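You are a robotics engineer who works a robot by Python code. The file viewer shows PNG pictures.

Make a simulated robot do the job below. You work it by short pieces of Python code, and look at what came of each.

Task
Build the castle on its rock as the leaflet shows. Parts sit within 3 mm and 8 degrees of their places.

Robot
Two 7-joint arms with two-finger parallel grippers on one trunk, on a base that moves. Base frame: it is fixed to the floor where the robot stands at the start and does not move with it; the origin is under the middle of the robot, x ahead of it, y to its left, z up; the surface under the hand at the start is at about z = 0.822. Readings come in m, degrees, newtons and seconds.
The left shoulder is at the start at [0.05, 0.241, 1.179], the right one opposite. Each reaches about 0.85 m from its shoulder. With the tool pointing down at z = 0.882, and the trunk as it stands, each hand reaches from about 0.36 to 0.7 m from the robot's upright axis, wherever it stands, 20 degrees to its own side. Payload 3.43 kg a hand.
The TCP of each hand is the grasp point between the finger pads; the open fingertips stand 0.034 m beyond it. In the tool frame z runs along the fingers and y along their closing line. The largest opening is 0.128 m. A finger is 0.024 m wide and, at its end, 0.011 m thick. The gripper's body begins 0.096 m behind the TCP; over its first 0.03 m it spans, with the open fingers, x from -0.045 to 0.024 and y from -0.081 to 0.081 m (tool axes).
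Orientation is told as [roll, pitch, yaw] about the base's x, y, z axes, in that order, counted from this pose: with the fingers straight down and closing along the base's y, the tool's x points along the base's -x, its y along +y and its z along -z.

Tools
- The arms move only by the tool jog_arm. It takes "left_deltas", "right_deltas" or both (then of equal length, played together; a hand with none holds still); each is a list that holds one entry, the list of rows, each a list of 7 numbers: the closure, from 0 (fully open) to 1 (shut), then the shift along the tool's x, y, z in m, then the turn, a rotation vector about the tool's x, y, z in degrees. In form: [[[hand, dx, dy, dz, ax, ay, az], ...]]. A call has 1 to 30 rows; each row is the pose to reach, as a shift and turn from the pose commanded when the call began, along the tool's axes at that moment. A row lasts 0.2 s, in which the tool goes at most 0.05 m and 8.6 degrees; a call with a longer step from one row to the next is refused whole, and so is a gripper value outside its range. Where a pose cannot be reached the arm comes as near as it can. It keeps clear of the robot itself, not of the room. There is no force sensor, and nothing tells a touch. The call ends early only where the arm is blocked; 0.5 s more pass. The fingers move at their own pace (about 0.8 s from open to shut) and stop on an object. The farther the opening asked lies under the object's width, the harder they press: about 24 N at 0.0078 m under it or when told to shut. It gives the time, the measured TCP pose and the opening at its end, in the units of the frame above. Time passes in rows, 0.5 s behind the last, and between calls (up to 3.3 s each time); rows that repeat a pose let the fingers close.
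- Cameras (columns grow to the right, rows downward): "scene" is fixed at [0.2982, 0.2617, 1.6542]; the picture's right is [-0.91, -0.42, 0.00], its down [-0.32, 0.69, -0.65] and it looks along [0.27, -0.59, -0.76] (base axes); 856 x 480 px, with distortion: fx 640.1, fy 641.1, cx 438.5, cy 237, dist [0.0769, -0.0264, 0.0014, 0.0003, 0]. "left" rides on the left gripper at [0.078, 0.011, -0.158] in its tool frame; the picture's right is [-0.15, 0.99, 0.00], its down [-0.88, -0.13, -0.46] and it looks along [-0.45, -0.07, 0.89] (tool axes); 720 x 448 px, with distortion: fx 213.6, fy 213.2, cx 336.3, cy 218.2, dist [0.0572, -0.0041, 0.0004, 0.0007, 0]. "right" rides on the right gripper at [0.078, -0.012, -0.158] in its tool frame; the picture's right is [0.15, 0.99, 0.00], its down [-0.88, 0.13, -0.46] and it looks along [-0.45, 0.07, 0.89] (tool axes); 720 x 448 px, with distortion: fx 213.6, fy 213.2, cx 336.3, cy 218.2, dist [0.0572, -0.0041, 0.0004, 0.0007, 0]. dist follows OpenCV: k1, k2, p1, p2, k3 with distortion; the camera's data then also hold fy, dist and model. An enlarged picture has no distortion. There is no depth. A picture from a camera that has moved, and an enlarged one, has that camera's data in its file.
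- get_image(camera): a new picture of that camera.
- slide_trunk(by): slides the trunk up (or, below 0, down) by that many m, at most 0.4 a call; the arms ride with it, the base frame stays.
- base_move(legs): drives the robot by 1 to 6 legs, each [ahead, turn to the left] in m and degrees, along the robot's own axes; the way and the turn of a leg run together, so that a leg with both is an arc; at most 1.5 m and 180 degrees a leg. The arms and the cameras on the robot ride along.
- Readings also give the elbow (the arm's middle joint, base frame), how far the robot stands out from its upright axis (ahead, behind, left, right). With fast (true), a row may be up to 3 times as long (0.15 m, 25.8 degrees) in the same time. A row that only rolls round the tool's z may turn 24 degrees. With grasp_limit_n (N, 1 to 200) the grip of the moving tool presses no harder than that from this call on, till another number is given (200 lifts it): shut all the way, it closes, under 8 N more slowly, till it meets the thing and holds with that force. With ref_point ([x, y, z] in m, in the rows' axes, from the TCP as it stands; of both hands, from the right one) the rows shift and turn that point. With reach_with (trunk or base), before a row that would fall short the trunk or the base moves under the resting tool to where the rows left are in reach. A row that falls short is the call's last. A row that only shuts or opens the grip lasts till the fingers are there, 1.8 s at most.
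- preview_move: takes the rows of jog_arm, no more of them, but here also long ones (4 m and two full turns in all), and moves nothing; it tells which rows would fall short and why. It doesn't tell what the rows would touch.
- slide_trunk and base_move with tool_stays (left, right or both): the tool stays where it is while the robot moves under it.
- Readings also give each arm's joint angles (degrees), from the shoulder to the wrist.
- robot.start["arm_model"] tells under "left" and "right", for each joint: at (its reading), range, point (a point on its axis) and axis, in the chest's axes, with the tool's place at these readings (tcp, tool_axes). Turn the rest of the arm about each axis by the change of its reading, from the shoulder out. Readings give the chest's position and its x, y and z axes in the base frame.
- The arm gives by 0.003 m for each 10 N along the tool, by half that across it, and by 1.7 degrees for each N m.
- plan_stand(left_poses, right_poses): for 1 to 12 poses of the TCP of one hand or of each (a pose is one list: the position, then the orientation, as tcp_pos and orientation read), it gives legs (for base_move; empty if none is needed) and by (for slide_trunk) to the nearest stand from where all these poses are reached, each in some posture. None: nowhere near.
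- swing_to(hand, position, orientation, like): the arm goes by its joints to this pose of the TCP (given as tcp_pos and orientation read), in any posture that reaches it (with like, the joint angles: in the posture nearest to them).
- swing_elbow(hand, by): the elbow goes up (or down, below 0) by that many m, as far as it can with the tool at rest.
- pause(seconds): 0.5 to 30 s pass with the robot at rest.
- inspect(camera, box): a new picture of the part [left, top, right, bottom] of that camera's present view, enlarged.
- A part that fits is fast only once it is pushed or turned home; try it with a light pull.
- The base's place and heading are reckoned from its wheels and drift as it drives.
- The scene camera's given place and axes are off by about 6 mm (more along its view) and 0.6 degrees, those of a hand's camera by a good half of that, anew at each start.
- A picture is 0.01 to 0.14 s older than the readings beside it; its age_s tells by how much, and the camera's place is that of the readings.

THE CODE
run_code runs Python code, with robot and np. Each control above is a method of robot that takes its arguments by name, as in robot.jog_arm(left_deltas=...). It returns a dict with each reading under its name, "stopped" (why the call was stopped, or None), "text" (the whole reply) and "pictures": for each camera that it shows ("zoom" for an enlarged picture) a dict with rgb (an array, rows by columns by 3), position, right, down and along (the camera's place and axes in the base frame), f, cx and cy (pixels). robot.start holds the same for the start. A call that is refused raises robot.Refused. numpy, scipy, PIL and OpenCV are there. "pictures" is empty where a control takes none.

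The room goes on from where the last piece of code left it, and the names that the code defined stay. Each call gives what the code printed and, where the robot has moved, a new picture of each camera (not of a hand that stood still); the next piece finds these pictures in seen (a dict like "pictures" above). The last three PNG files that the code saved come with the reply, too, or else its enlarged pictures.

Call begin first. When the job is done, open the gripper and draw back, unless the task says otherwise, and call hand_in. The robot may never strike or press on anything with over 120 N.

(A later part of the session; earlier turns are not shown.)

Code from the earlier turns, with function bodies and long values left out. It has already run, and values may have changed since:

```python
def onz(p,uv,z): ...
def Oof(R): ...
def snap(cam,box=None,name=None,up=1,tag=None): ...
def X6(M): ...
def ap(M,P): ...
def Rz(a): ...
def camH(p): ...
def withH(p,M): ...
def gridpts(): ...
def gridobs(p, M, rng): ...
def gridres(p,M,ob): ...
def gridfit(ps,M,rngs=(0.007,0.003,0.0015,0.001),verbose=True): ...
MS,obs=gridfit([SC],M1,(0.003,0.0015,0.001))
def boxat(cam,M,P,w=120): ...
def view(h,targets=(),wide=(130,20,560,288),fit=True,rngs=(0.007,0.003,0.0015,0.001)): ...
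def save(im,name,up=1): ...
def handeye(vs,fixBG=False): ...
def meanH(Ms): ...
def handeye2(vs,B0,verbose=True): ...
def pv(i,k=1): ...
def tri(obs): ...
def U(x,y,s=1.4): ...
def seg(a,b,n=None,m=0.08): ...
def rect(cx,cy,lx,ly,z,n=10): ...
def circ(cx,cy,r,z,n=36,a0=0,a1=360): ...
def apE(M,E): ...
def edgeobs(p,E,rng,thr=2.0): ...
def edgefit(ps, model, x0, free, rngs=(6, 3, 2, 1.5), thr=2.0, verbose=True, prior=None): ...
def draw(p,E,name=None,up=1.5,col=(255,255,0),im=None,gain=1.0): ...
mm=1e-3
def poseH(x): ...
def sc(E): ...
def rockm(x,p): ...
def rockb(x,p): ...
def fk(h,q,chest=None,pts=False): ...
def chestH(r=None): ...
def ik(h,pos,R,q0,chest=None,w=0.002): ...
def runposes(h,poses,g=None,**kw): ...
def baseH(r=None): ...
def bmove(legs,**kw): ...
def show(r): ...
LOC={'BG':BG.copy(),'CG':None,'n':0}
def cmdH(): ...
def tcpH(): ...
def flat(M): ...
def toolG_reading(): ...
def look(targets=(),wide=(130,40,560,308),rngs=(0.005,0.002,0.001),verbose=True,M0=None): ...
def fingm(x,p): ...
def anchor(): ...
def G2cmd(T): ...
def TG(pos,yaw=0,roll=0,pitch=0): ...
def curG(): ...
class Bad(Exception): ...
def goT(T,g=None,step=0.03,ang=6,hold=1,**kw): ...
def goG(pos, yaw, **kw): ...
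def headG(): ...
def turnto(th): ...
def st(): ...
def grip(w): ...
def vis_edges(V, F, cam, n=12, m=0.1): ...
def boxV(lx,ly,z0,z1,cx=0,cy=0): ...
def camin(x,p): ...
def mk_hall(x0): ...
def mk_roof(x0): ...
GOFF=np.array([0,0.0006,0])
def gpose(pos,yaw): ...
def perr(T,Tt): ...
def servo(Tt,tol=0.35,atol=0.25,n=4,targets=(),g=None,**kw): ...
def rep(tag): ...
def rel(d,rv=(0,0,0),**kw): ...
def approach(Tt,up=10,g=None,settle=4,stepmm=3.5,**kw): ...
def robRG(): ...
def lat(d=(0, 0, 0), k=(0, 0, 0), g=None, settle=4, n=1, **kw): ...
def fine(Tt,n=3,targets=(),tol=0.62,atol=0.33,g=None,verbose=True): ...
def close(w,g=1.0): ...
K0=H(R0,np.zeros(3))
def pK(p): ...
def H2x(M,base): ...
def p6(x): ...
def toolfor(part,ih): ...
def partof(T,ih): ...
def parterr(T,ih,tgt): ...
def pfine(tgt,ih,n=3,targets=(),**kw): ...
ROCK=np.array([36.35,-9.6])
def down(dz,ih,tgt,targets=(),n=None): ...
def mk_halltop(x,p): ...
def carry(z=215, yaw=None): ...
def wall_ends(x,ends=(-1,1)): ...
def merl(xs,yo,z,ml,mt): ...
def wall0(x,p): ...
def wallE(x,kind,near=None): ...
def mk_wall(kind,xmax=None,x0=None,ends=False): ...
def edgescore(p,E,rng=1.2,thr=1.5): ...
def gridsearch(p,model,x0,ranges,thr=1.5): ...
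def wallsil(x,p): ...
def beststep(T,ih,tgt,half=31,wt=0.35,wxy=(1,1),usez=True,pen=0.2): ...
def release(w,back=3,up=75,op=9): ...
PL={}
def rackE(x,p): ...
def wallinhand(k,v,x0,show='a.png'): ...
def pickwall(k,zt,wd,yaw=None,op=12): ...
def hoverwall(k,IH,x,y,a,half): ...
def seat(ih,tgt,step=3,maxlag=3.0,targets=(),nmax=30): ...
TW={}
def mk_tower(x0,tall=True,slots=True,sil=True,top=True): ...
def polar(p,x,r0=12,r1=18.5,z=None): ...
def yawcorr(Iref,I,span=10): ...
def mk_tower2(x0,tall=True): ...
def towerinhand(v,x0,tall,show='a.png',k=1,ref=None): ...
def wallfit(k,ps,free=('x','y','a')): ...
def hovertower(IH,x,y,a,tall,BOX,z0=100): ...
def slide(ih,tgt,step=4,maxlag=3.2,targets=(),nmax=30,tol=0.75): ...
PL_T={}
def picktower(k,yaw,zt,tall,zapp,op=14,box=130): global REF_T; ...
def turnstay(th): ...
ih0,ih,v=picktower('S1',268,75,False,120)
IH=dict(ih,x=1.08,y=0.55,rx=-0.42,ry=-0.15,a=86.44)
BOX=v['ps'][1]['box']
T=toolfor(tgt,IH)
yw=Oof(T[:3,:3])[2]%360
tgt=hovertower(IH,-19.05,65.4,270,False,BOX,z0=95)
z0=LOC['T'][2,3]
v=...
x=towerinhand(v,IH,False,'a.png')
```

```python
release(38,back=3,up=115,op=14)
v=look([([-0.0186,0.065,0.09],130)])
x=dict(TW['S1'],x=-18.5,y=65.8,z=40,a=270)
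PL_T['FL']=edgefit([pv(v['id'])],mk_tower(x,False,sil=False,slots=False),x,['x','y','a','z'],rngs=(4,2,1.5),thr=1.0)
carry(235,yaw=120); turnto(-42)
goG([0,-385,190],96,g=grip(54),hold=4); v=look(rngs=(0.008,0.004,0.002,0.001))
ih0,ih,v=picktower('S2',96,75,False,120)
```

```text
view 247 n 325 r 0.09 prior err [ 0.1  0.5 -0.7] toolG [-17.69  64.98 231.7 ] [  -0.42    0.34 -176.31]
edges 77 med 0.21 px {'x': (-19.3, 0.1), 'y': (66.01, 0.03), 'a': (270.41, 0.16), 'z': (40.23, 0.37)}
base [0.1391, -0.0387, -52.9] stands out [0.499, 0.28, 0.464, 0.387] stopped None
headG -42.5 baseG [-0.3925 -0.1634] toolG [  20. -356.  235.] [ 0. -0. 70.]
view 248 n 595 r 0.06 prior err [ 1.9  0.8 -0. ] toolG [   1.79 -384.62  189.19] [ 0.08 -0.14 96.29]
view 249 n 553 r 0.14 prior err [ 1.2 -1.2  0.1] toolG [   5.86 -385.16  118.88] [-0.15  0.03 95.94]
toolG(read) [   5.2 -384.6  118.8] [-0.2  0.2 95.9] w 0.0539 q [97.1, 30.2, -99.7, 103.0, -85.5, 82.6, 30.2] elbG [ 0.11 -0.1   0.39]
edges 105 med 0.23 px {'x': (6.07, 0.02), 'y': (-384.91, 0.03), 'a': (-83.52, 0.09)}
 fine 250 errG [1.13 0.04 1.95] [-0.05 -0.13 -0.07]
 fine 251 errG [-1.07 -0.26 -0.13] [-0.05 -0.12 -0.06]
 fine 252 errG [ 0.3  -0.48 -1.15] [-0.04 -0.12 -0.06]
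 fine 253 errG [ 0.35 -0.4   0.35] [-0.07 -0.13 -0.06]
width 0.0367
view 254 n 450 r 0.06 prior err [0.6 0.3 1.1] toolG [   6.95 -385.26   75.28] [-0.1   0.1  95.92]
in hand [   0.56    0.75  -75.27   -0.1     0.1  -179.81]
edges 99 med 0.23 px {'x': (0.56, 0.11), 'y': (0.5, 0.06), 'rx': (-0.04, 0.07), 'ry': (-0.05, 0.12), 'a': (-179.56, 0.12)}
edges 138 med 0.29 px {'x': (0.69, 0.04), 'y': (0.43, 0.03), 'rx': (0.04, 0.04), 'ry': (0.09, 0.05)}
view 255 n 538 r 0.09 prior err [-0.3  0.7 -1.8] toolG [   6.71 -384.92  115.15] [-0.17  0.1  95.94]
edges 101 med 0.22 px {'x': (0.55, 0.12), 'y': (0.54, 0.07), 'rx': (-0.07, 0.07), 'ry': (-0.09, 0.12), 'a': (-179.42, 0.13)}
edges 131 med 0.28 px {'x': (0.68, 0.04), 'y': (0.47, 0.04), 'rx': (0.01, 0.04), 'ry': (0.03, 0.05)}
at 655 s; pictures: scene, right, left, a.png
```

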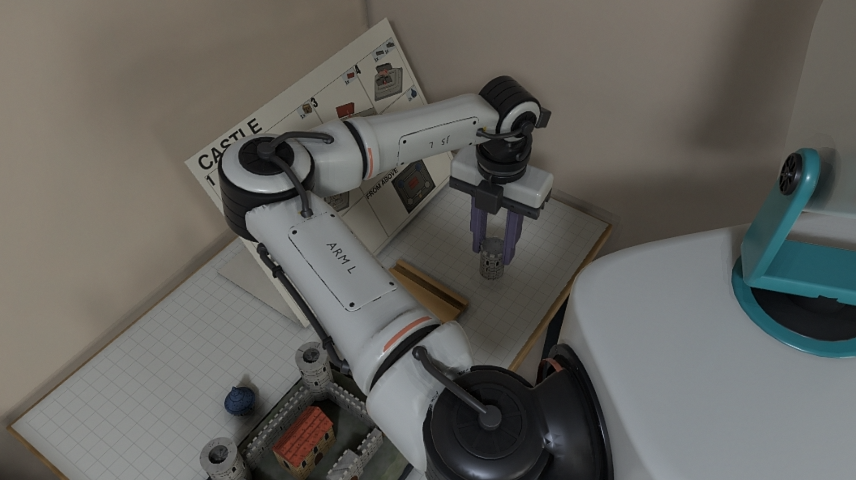

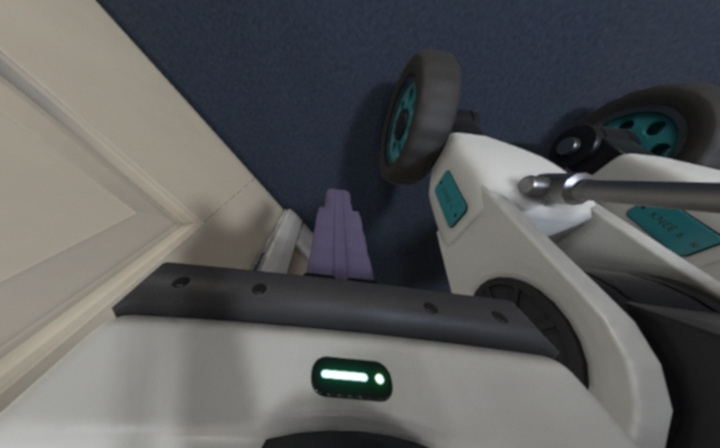

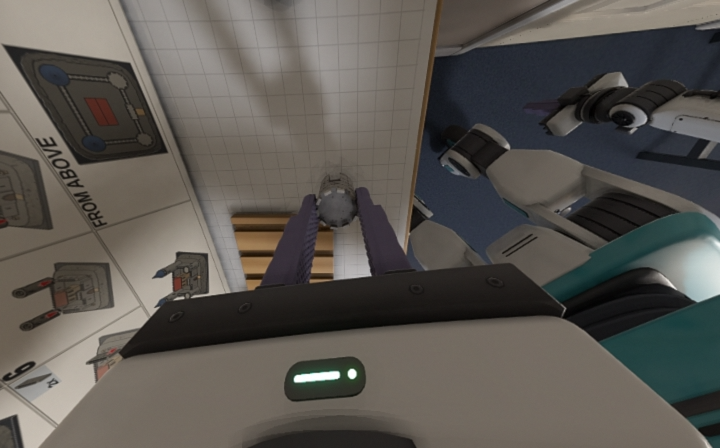

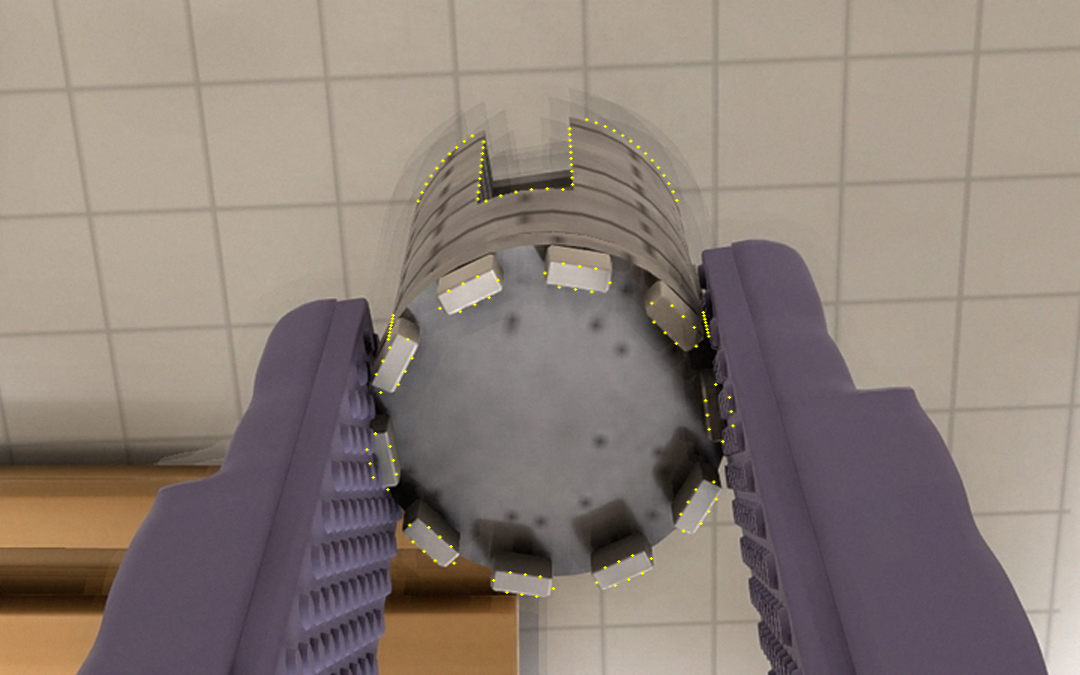

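```python
IH=dict(ih,x=0.62,y=0.49,rx=0,ry=0,a=-179.5); BOX=v['ps'][1]['box']
lat((0,0,120),n=6)
carry(235,yaw=125); turnto(2)
tgt=dict(x=ROCK[0]-55,y=ROCK[1]-75,z=150,a=0)
T=toolfor(tgt,IH); yw=Oof(T[:3,:3])[2]%360; print(yw)
goG(T[:3,3]/mm,yw,step=0.02,hold=6); v=look(rngs=(0.008,0.004,0.002,0.001))
tgt['z']=120; goT(toolfor(tgt,IH),step=0.01,hold=6)
v=look([BOX,([0.0,-0.06,0.072],170)]); st()
IH2=towerinhand(v,IH,False,None)
PL['G']=wallfit('G',[pv(v['id'],2)]); PL['B']=wallfit('B',[pv(v['id'],2)])
draw(pv(v['id'],2),np.vstack([mk_wall(k,ends=True)(PL[k],None) for k in 'GB']),'a.png',gain=1.8)
```

```text
base [0.142, -0.0439, -8.2] stands out [0.523, 0.28, 0.461, 0.387] stopped None
headG 2.5 baseG [-0.3873 -0.169 ] toolG [ 34. -18. 237.] [  0.   0. 170.]
179.5
view 256 n 432 r 0.04 prior err [-0.2 -2.7 -0.6] toolG [-18.72 -85.17 223.84] [ -0.04  -0.34 178.98]
view 257 n 486 r 0.10 prior err [ 0.7 -0.   1. ] toolG [-17.89 -84.84 196.11] [  0.11   0.32 179.45]
toolG(read) [-18.2 -84.8 195.6] [  0.1   0.4 179.5] w 0.0367 q [109.1, 27.0, -96.7, 112.6, -73.8, 85.4, 81.5] elbG [-0.08  0.21  0.45]
edges 102 med 0.26 px {'x': (0.64, 0.11), 'y': (0.26, 0.09), 'rx': (0.13, 0.09), 'ry': (0.05, 0.11), 'a': (-180.15, 0.17)}
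edges 137 med 0.31 px {'x': (0.6, 0.05), 'y': (0.32, 0.04), 'rx': (0.06, 0.05), 'ry': (0.02, 0.05)}
edges 120 med 0.10 px {'x': (-19.12, 0.02), 'y': (-10.0, 0.03), 'a': (89.89, 0.04)}
edges 70 med 0.19 px {'x': (35.64, 0.04), 'y': (-84.23, 0.03), 'a': (0.0, 0.12)}
at 665 s; pictures: scene, right, left, a.png
```

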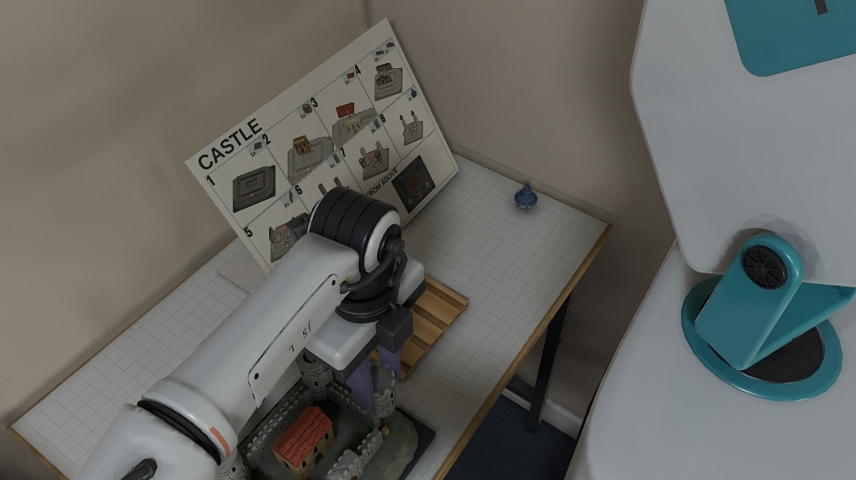

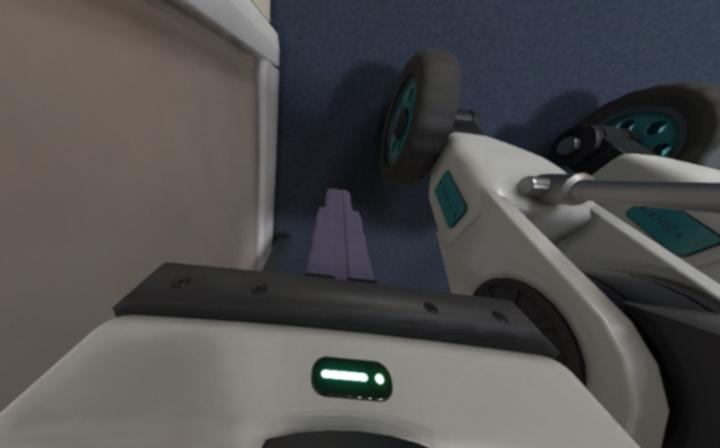

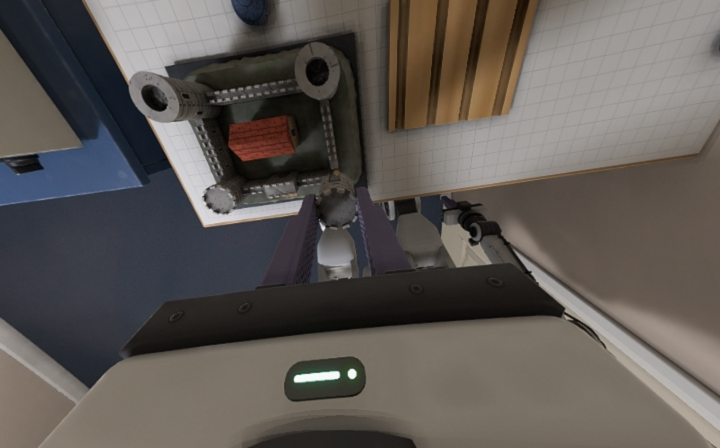

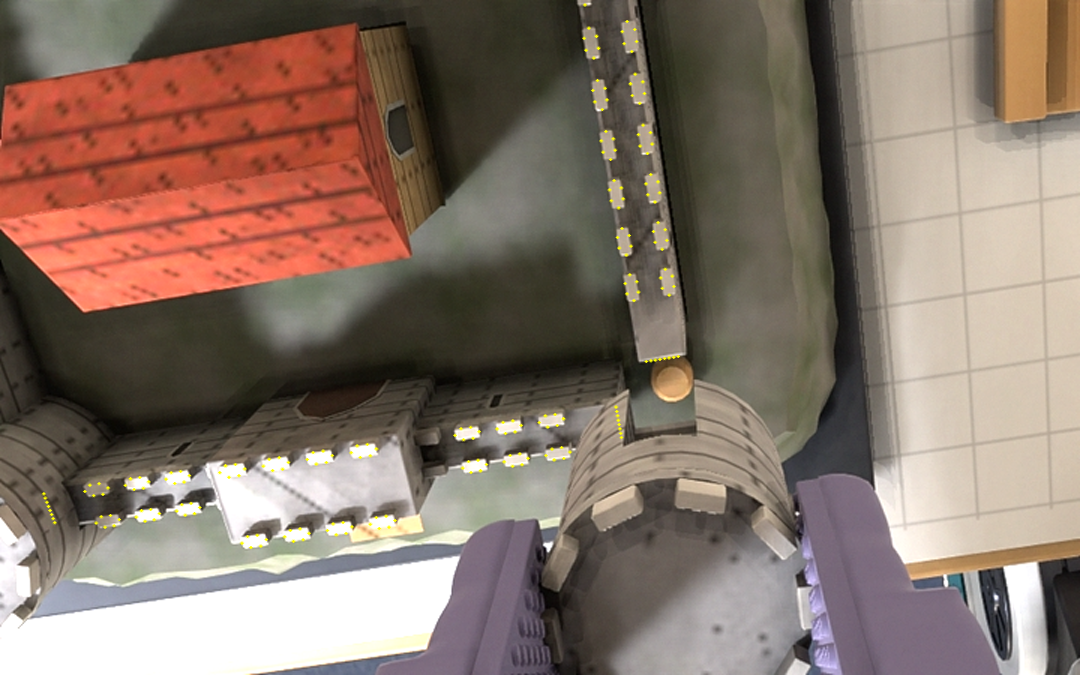

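```python
IH.update(y=0.4,a=-179.8)
tgt=hovertower(IH,-19.15,-84.55,0,False,BOX,z0=95)
```

```text
view 258 n 318 r 0.03 prior err [-0.2 -0.6 -0.1] toolG [-20.   -85.22 170.2 ] [ -0.06  -0.12 179.93]
view 259 n 294 r 0.03 prior err [-1.2 -0.   0.5] toolG [-18.01 -83.77 156.59] [ -0.05  -0.13 179.94]
 view 260 part err [ 0.34 -0.86  0.93] [0.03 0.09 0.13] step [ 0.  1. -1.] [0. 0. 0.] -> [ 0.3   0.14 -0.07] [0.03 0.09 0.13]
 view 261 part err [ 0.59  0.52 -1.3 ] [0.03 0.09 0.13] step [0. 0. 1.] [-1.  1.  0.] -> [-0.05 -0.16 -0.29] [-0.49  0.58  0.13]
 view 262 part err [ 0.48  0.08 -0.24] [-0.67  0.21 -0.37] step [0. 0. 0.] [0. 0. 0.] -> [ 0.48  0.08 -0.24] [-0.67  0.21 -0.37]
edges 103 med 0.24 px {'x': (0.62, 0.11), 'y': (0.4, 0.07), 'rx': (-0.01, 0.08), 'ry': (0.05, 0.11), 'a': (-179.86, 0.14)}
edges 137 med 0.21 px {'x': (0.63, 0.03), 'y': (0.41, 0.03), 'rx': (-0.03, 0.04), 'ry': (0.06, 0.04)}
at 673 s; pictures: scene, left, a.png, b.png
```

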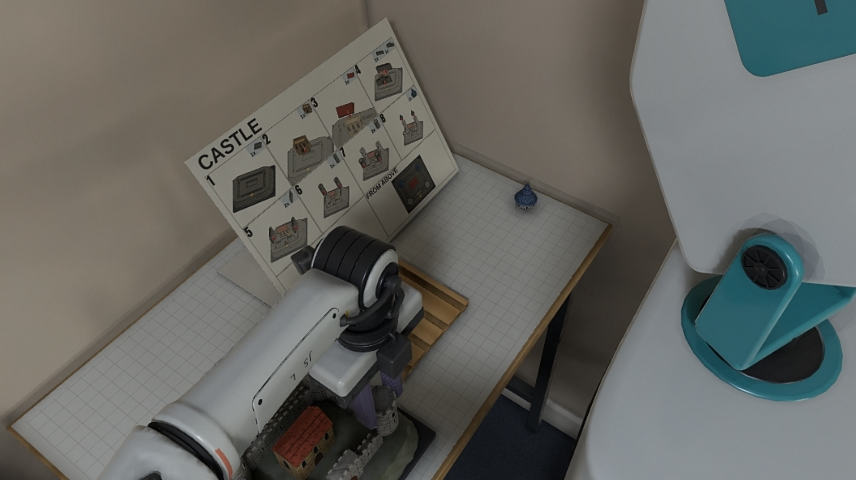

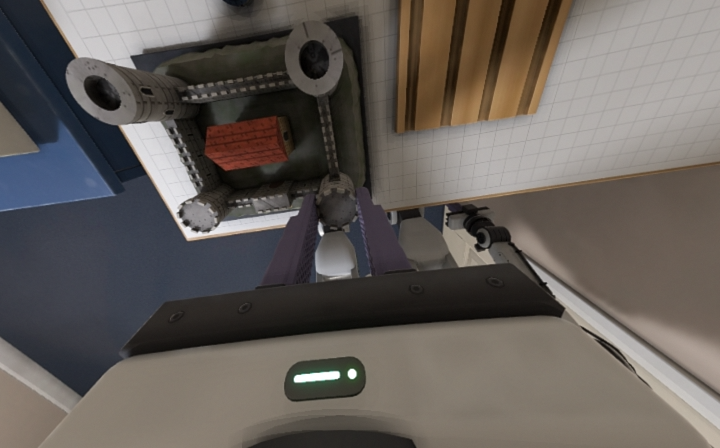

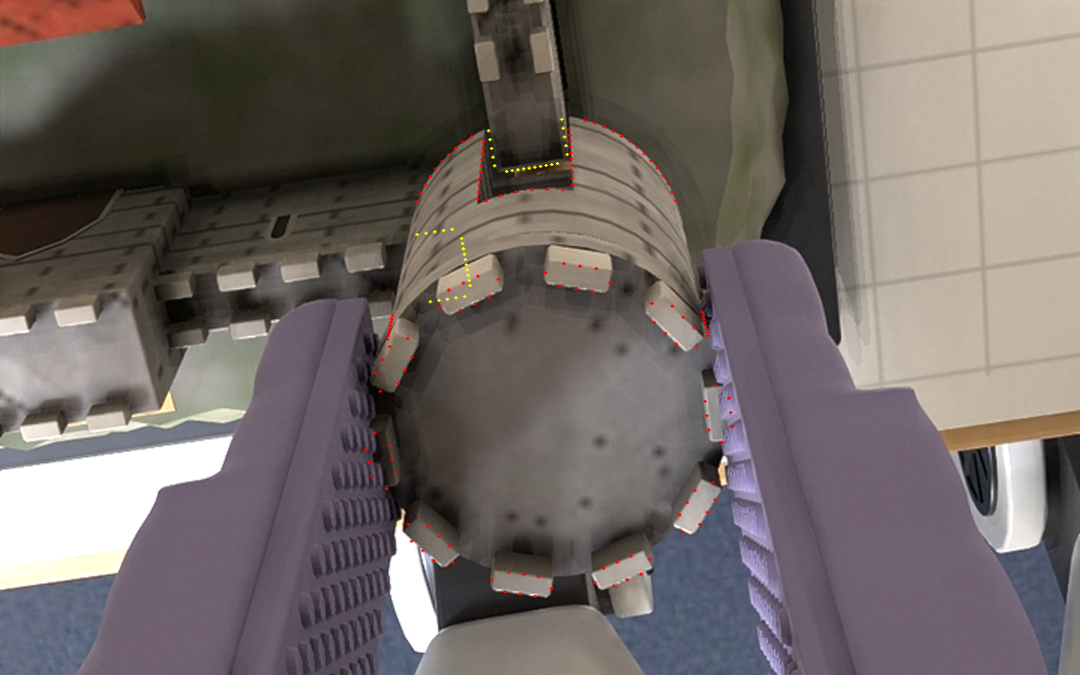

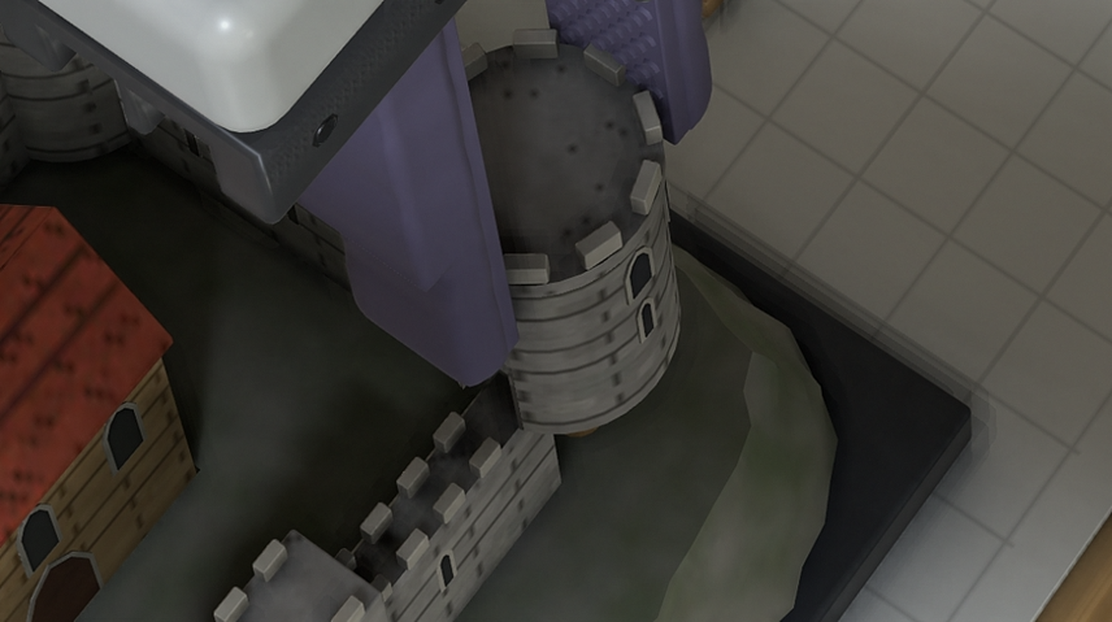

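```python
z0=LOC['T'][2,3]
v=down(3,IH,tgt)
v=down(3,IH,tgt,[BOX])
x=towerinhand(v,IH,False,None)
if (z0-v['T'][2,3])/mm>4.3 and abs(x['x']-IH['x'])<0.9 and abs(x['y']-IH['y'])<0.9:
    tgt.update(x=ROCK[0]-55.2,y=ROCK[1]-75)
    v,lag,e=slide(IH,tgt,targets=[BOX],tol=0.8)
x=towerinhand(v,IH,False,'a.png')
```

```text
view 263 moved 2.81 of 3 part err [ 0.59 -0.08 31.45] [-0.63  0.26 -0.38] w 0.0367
 view 264 moved 2.93 of 3 part err [ 0.64  0.11 28.52] [-0.67  0.22 -0.37] w 0.0367
edges 103 med 0.22 px {'x': (0.62, 0.1), 'y': (0.42, 0.07), 'rx': (-0.01, 0.08), 'ry': (0.04, 0.1), 'a': (-179.8, 0.14)}
edges 140 med 0.18 px {'x': (0.63, 0.03), 'y': (0.42, 0.02), 'rx': (-0.01, 0.04), 'ry': (0.06, 0.04)}
 view 265 d [0. 0.] moved 4.80 of 4 err [-0.22 -1.05 23.72] [-0.63  0.25 -0.38] w 0.0367
 view 266 d [0. 1.] moved 2.86 of 4 err [-0.16  0.7  20.87] [-0.68  0.25 -0.37] w 0.0367
 view 267 d [0. 0.] moved 4.03 of 4 err [-0.11  0.72 16.84] [-0.64  0.24 -0.38] w 0.0367
 view 268 d [0. 0.] moved 3.83 of 4 err [-0.76  0.24 13.01] [-0.64  0.25 -0.38] w 0.0367
 view 269 d [0. 0.] moved 4.51 of 4 err [-1.06  0.05  8.5 ] [-0.64  0.24 -0.37] w 0.0367
 view 270 d [1. 0.] moved 3.04 of 3 err [0.89 0.12 5.46] [-0.64  0.26 -0.37] w 0.0367
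 view 271 d [-1.  0.] moved 2.95 of 3 err [-0.23 -0.08  2.51] [-0.64  0.27 -0.38] w 0.0367
 view 272 d [0. 0.] moved 2.16 of 3 err [-0.15 -0.02  0.35] [-0.62  0.24 -0.38] w 0.0367
 view 273 d [0. 0.] moved 0.09 of 2 err [-0.12 -0.05  0.25] [-0.49  0.15 -0.35] w 0.0367
lag 3.0 z err 0.25
edges 100 med 0.32 px {'x': (0.59, 0.11), 'y': (0.45, 0.09), 'rx': (-0.02, 0.09), 'ry': (0.03, 0.11), 'a': (-179.78, 0.18)}
edges 135 med 0.30 px {'x': (0.67, 0.04), 'y': (0.42, 0.03), 'rx': (0.01, 0.05), 'ry': (0.12, 0.05)}
at 689 s; pictures: scene, left, a.png
```

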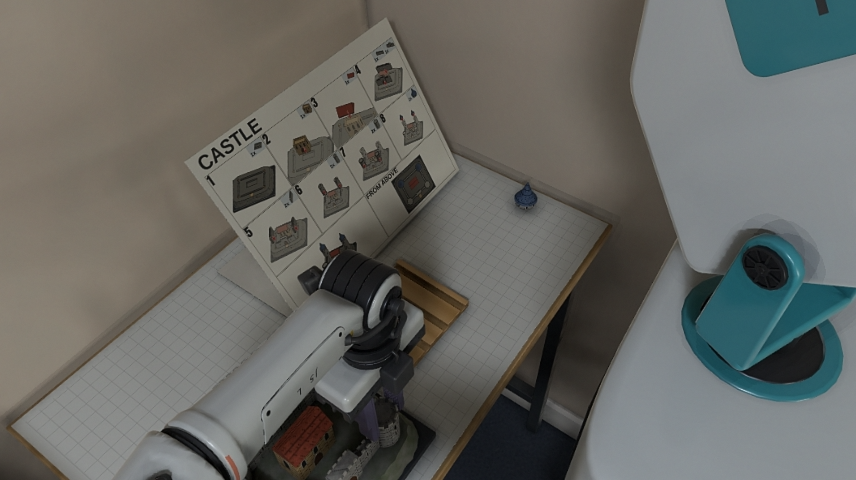

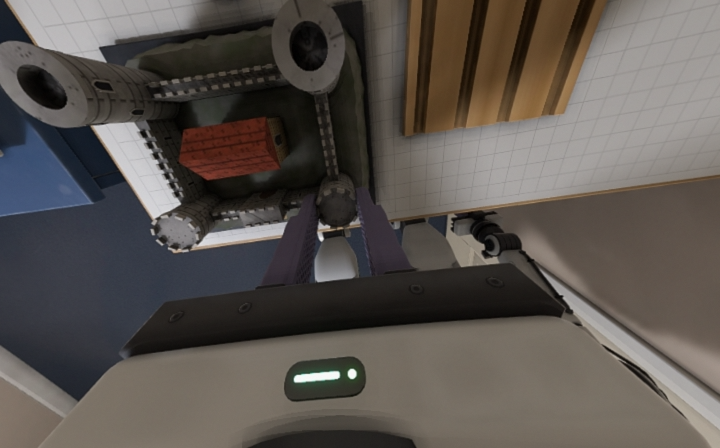

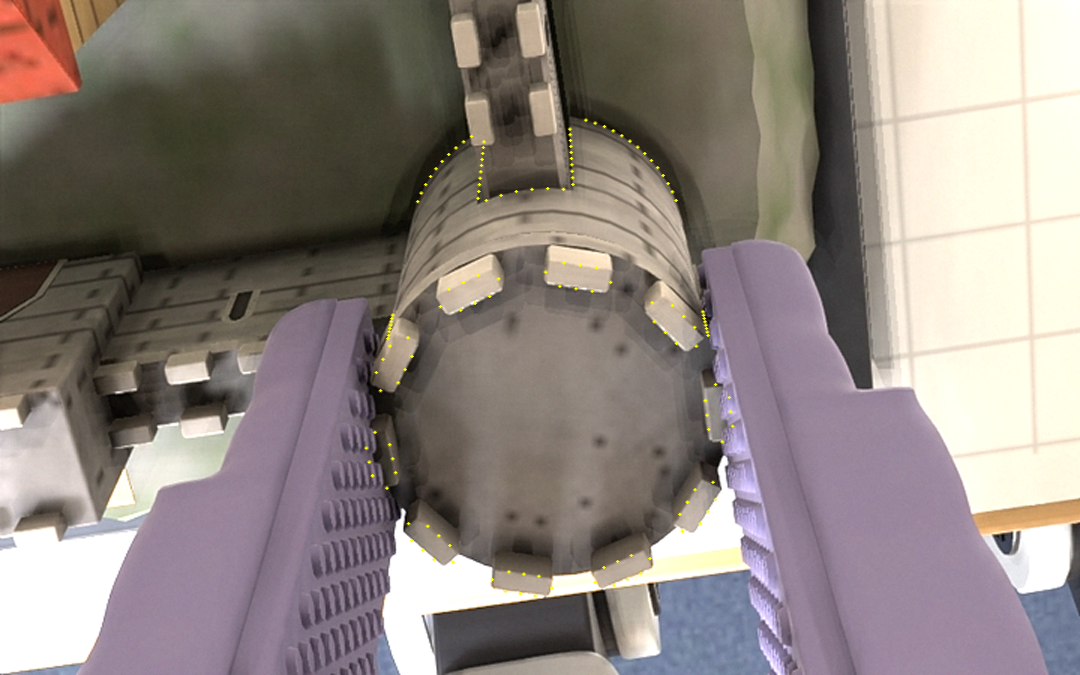

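```python
release(38,back=3,up=115,op=14)
v=look([([-0.0186,-0.085,0.09],130)])
x=dict(TW['S2'],x=-18.9,y=-84.6,z=40,a=0)
PL_T['FR']=edgefit([pv(v['id'])],mk_tower(x,False,sil=False,slots=False),x,['x','y','a','z'],rngs=(4,2,1.5),thr=1.0)
goG([30,-60,235],90)
carry(235); turnto(-57)
goG([20,-400,170],-60,g=grip(128),hold=3); v=look(rngs=(0.008,0.004,0.002,0.001))
goG([20,-400,70],-20,hold=5); st()
va=look([([0.052,-0.58,0.02],100)])
save(va['ps'][1]['rgb'],'a.png',1.5)
goG([50,-480,90],-88,hold=5); st()
vb=look([([0.052,-0.58,0.02],100)])
save(vb['ps'][1]['rgb'],'b.png',1.5)
```

```text
view 275 n 527 r 0.08 prior err [-1.3 -0.9 -0. ] toolG [-18.46 -80.05 231.88] [  0.66  -0.16 179.42]
edges 78 med 0.23 px {'x': (-18.02, 0.13), 'y': (-83.7, 0.03), 'a': (-0.3, 0.15), 'z': (40.43, 0.43)}
base [0.1476, -0.0405, -67.7] stands out [0.474, 0.28, 0.458, 0.387] stopped None
headG -57.5 baseG [-0.3836 -0.1637] toolG [ -51. -458.  234.] [ -0.   0. -57.]
view 276 n 647 r 0.03 prior err [2.1 2.6 0.1] toolG [  23.71 -396.61  169.46] [ -0.08  -0.07 -59.45]
toolG(read) [  17.8 -399.7   70.5] [  0.3   0.  -20. ] w 0.1279 q [81.4, 50.2, -89.8, 112.1, -97.5, 86.5, -81.0] elbG [ 0.15 -0.13  0.33]
view 277 n 572 r 0.03 prior err [ 0.6 -0.8  0.4] toolG [  18.4  -400.5    70.82] [  0.26  -0.12 -20.07]
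toolG(read) [  51.6 -480.6   90. ] [ -0.3   0.  -87.8] w 0.1279 q [84.6, 38.6, -88.6, 90.3, -93.9, 88.0, -159.3] elbG [ 0.13 -0.19  0.34]
view 278 n 596 r 0.05 prior err [ 0.1 -0.6  0. ] toolG [  51.71 -481.2    90.07] [ -0.29   0.16 -87.86]
at 714 s; pictures: scene, right, left, a.png, b.png
```

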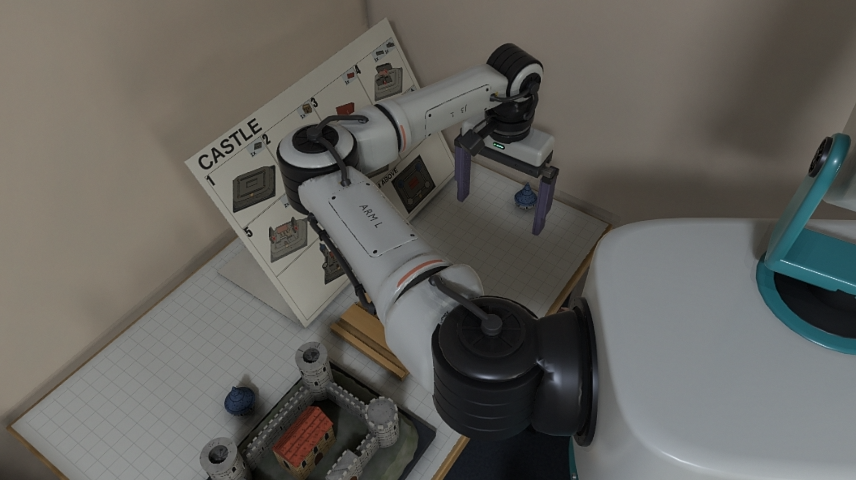

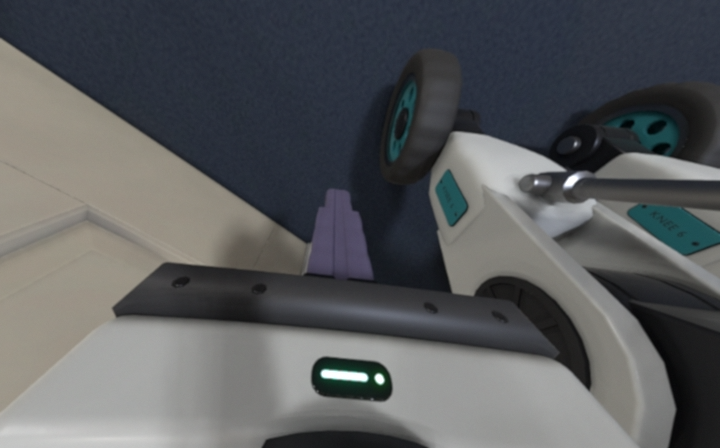

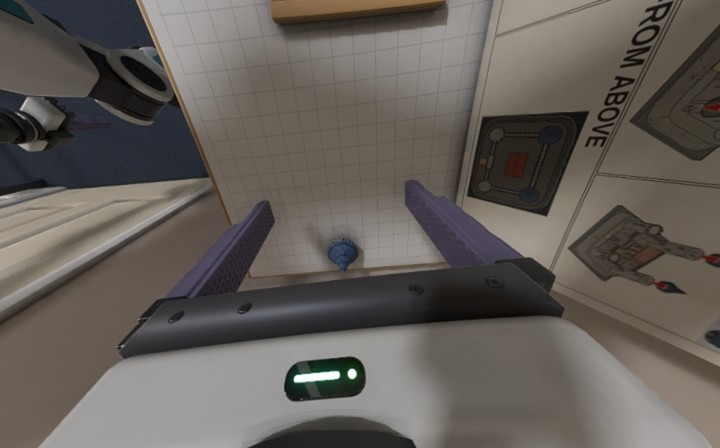

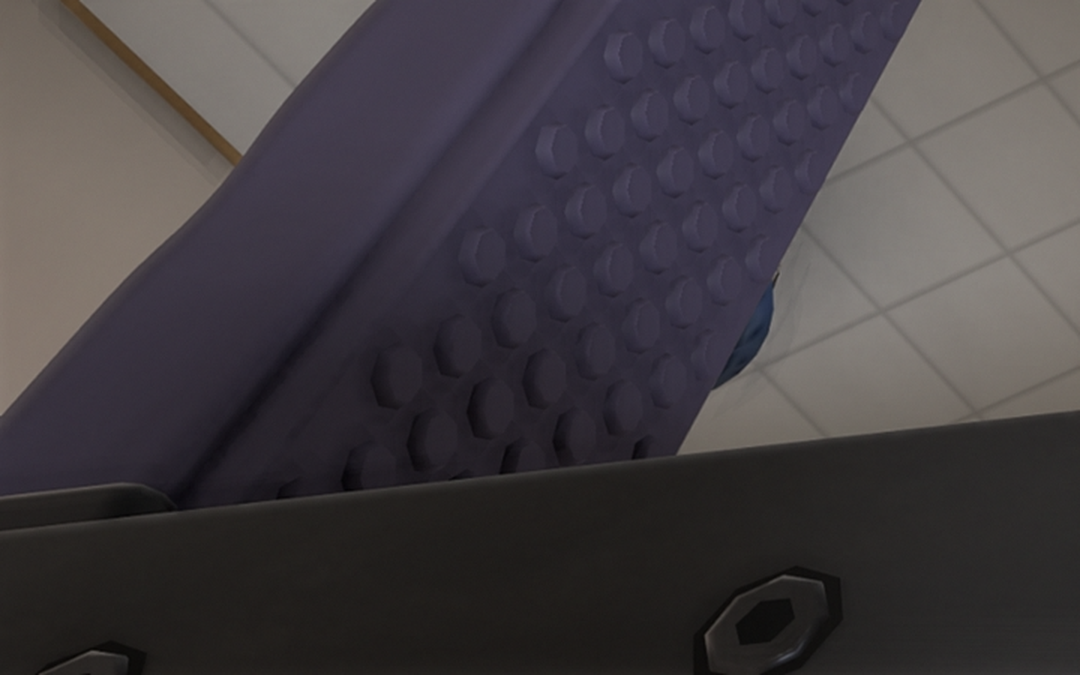

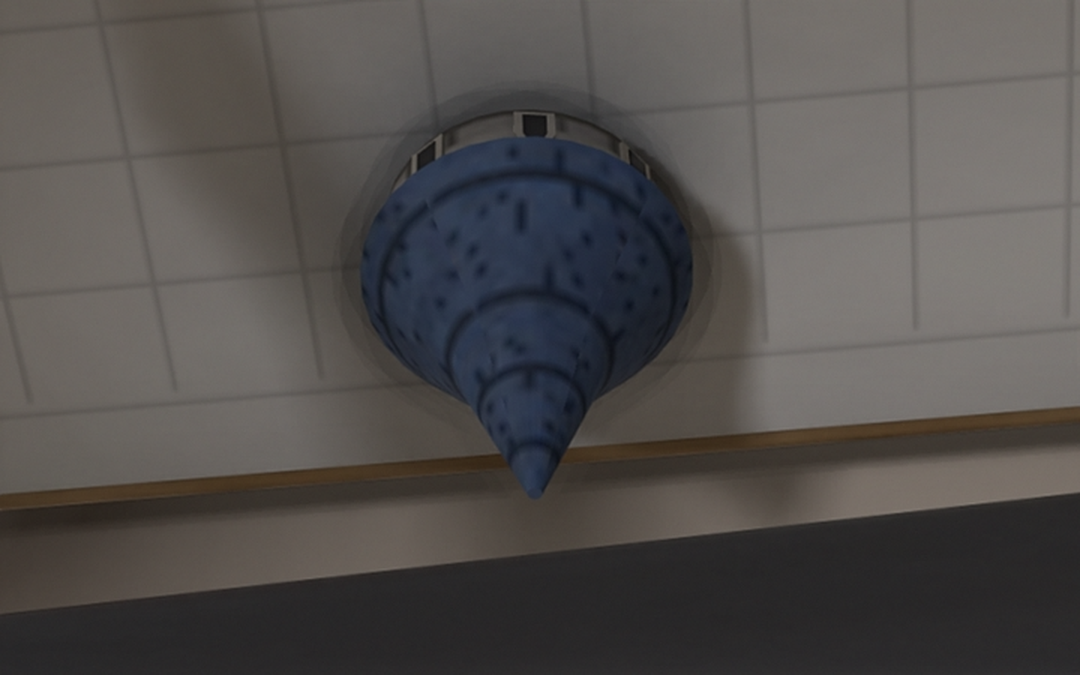

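```python
Q=[pv(278,1),pv(166,2),pv(167,3),pv(168,3)]
for i,q in enumerate(Q[1:]): save(q['rgb'],'abc'[i]+'.png',1.0)
p=Q[0]
for z in (0.016,0.018,0.02,0.022): print(z,onz(p,[U(360,268,1.5),U(693,258,1.5),U(527,137,1.5)],z)*1e3)
print(tri([(p,U(536,497,1.5)),(pv(166,1),U(1042,439,1.5))]))
```

```text
0.016 [[  29.748  -569.0192   16.    ]
 [  70.6001 -571.7943   16.    ]
 [  51.9792 -552.1706   16.    ]]
0.018 [[  30.0132 -567.5885   18.    ]
 [  70.5155 -570.3399   18.    ]
 [  52.054  -550.8842   18.    ]]
0.02 [[  30.2783 -566.1579   20.    ]
 [  70.4309 -568.8855   20.    ]
 [  52.1288 -549.5978   20.    ]]
0.022 [[  30.5435 -564.7272   22.    ]
 [  70.3463 -567.4311   22.    ]
 [  52.2036 -548.3114   22.    ]]
(array([ 0.0501, -0.5733,  0.0547]), np.float64(0.00011936094362272048))
at 714 s; pictures: a.png, b.png, c.png
```

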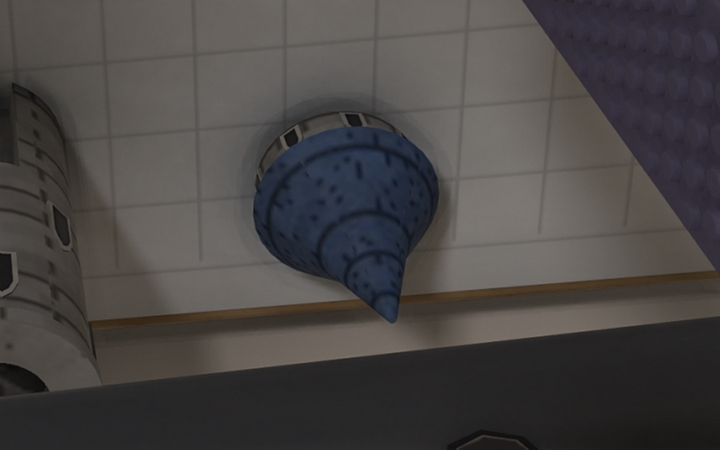

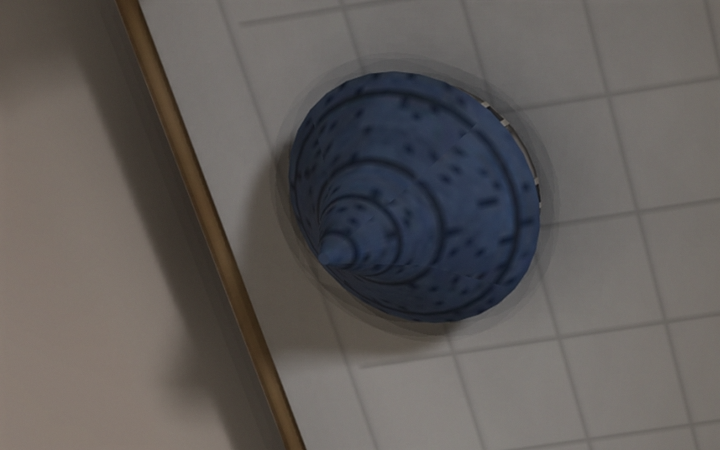

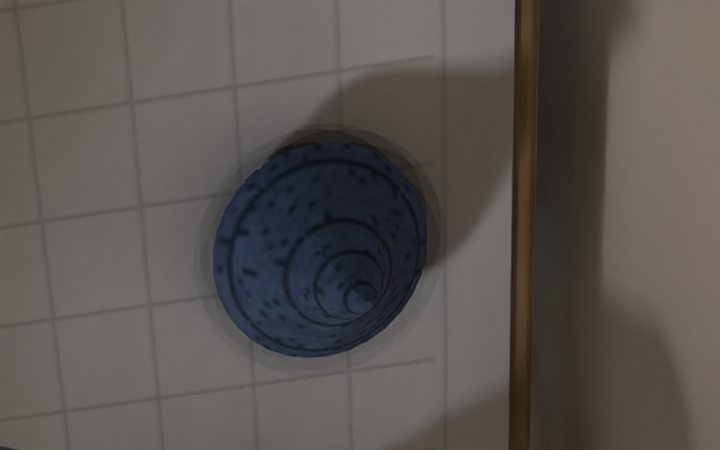

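```python
def mk_spire(x0,drum=True,rings=False):
    def f(x,p):
        c0=camin(x0,p); az=np.degrees(np.arctan2(c0[1],c0[0])); el=np.degrees(np.arctan2(np.hypot(c0[0],c0[1]),c0[2]))
        span=179 if el<24 else 115
        E=[circ(0,0,x['re'],x['ze'],40,az-span,az+span)]
        if drum and el>28: E.append(circ(0,0,x['rd'],x['zd'],14,az-45,az+45))
        return apE(poseH(x),sc(np.vstack(E)))
    return f
sp0=dict(x=50.2,y=-572.5,z=0,rx=0,ry=0,a=0,re=20.6,ze=14.5,rd=18,zd=6)
SP={}
x=edgefit(Q,mk_spire(sp0,False),sp0,['x','y','re','ze'],rngs=(10,6,3,2,1.5),thr=1.5)
SP['2']=edgefit(Q,mk_spire(x),x,['zd'],rngs=(8,4,2),thr=1.5)
draw(Q[0],mk_spire(x)(SP['2'],Q[0]),'a.png',gain=1.8)
Q1=[pv(194,3),pv(195,3)]
s1=dict(SP['2'],x=180.5,y=-15)
print(onz(Q1[0],U(475,278,1.3),x['ze']*mm))
c=onz(Q1[0],U(475,278,1.3),x['ze']*mm)[0]/mm; s1.update(x=c[0],y=c[1])
SP['1']=edgefit(Q1,mk_spire(s1,False),s1,['x','y','re','ze'],rngs=(8,4,2,1.5),thr=1.5)
z=withH(snap('scene',boxat('scene',MS,[0.18,-0.016,0.02],143)),MS)
draw(z,np.vstack([mk_spire(s1)(SP['1'],z),apE(poseH(SP['1']),sc(circ(0,0,10,0,24)))]),'b.png',gain=1.6)
```

```text
edges 159 med 0.31 px {'x': (49.95, 0.02), 'y': (-571.55, 0.03), 're': (20.41, 0.01), 'ze': (17.22, 0.06)}
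edges 186 med 0.32 px {'zd': (7.4, 0.06)}
[[ 0.1802 -0.0158  0.0172]]
edges 78 med 0.15 px {'x': (180.68, 0.02), 'y': (-15.95, 0.03), 're': (20.43, 0.02), 'ze': (16.81, 0.11)}
at 714 s; pictures: a.png, b.png
```

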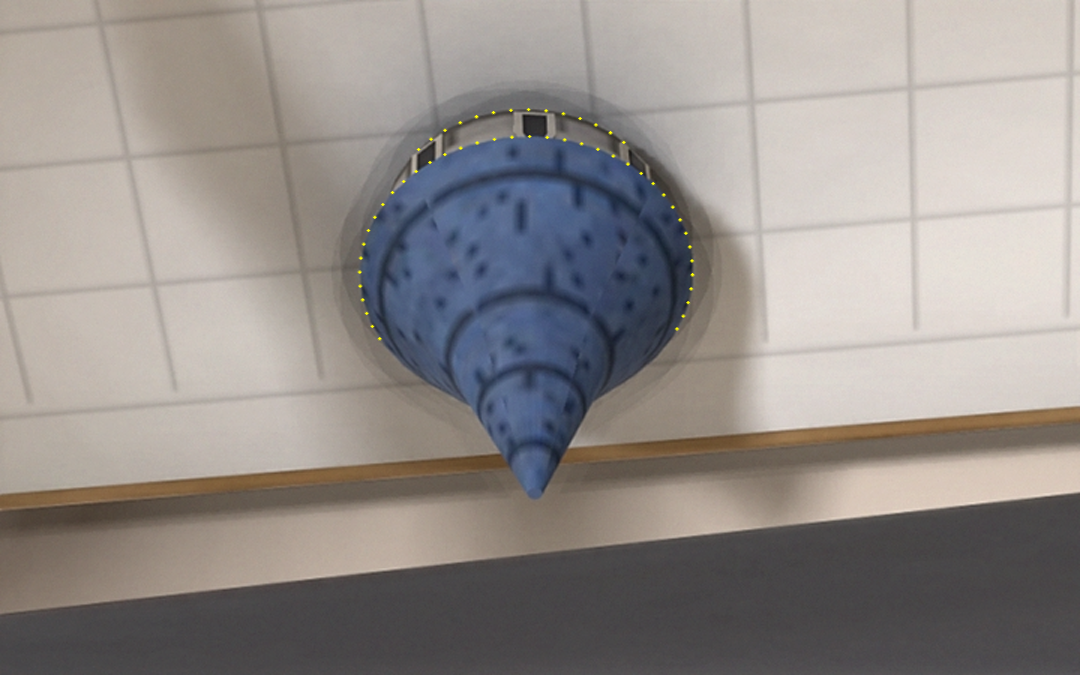

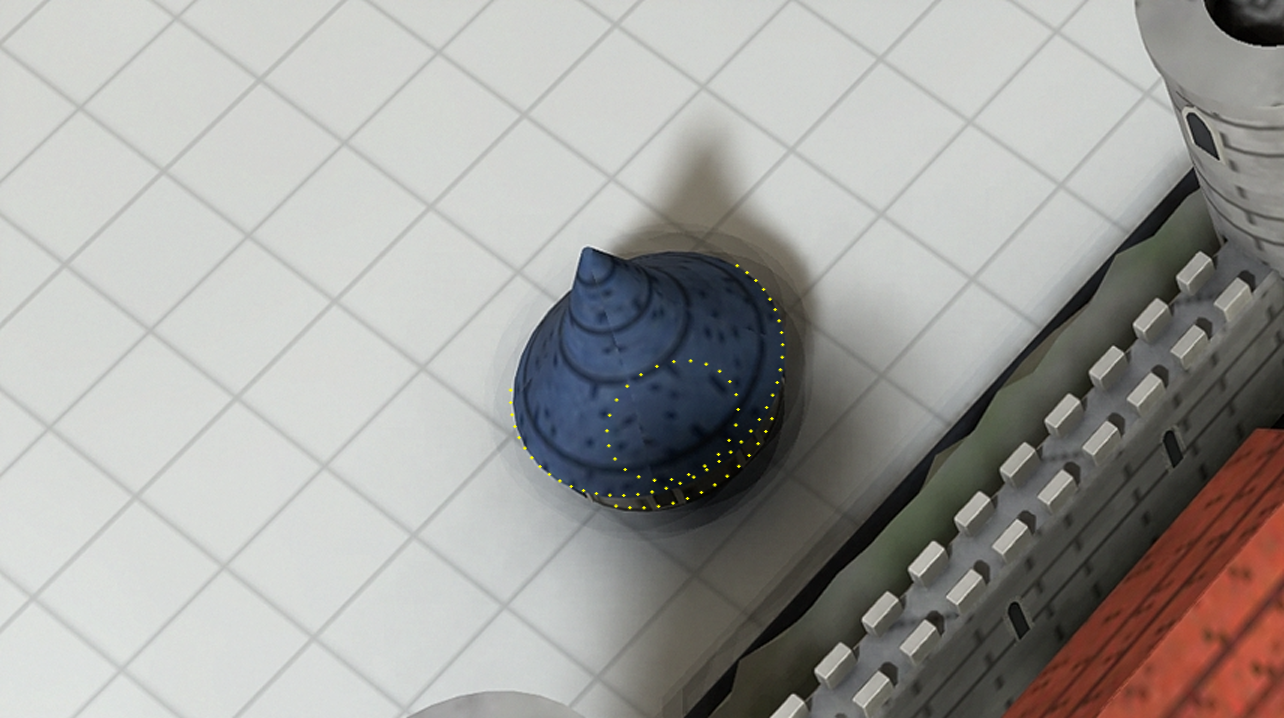

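```python
print(SP)
print(st())
```

```text
{'2': {'x': 49.94655231417448, 'y': -571.5476705581958, 'z': 0, 'rx': 0, 'ry': 0, 'a': 0, 're': 20.408538575804908, 'ze': 17.221512186873213, 'rd': 18, 'zd': 7.3950550882040025}, '1': {'x': 180.68355002007328, 'y': -15.952541668209218, 'z': 0, 'rx': 0, 'ry': 0, 'a': 0, 're': 20.428353749981547, 'ze': 16.814636997863882, 'rd': 18, 'zd': 7.3950550882040025}}
toolG(read) [  51.7 -480.8   90.1] [ -0.3  -0.  -87.8] w 0.1279 q [84.6, 38.6, -88.6, 90.3, -93.9, 88.0, -159.3] elbG [ 0.13 -0.19  0.34]
None
at 714 s; pictures: none, as the robot has not moved
```

```python
v=look([(np.array([50,-571.5,20])*mm,130)])
p=v['ps'][1]
P=pv(v['id'],1)
x=edgefit([P],mk_spire(SP['2']),SP['2'],['x','y'],rngs=(8,4,2,1.5))
draw(P,mk_spire(x)(x,P),'a.png',gain=1.3)
draw(pv(v['id'],0),None,'b.png',gain=1.3)
print(GOFF,K0, headG())
```

```text
view 279 n 661 r 0.09 prior err [ 0.  -0.4 -0. ] toolG [  51.68 -481.2    90.01] [ -0.3    0.17 -87.88]
edges 54 med 0.15 px {'x': (49.98, 0.03), 'y': (-571.53, 0.04)}
[0.     0.0006 0.    ] [[-1.  0.  0.  0.]
 [ 0.  1.  0.  0.]
 [ 0.  0. -1.  0.]
 [ 0.  0.  0.  1.]] -57.142099057903685
at 714 s; pictures: a.png, b.png
```

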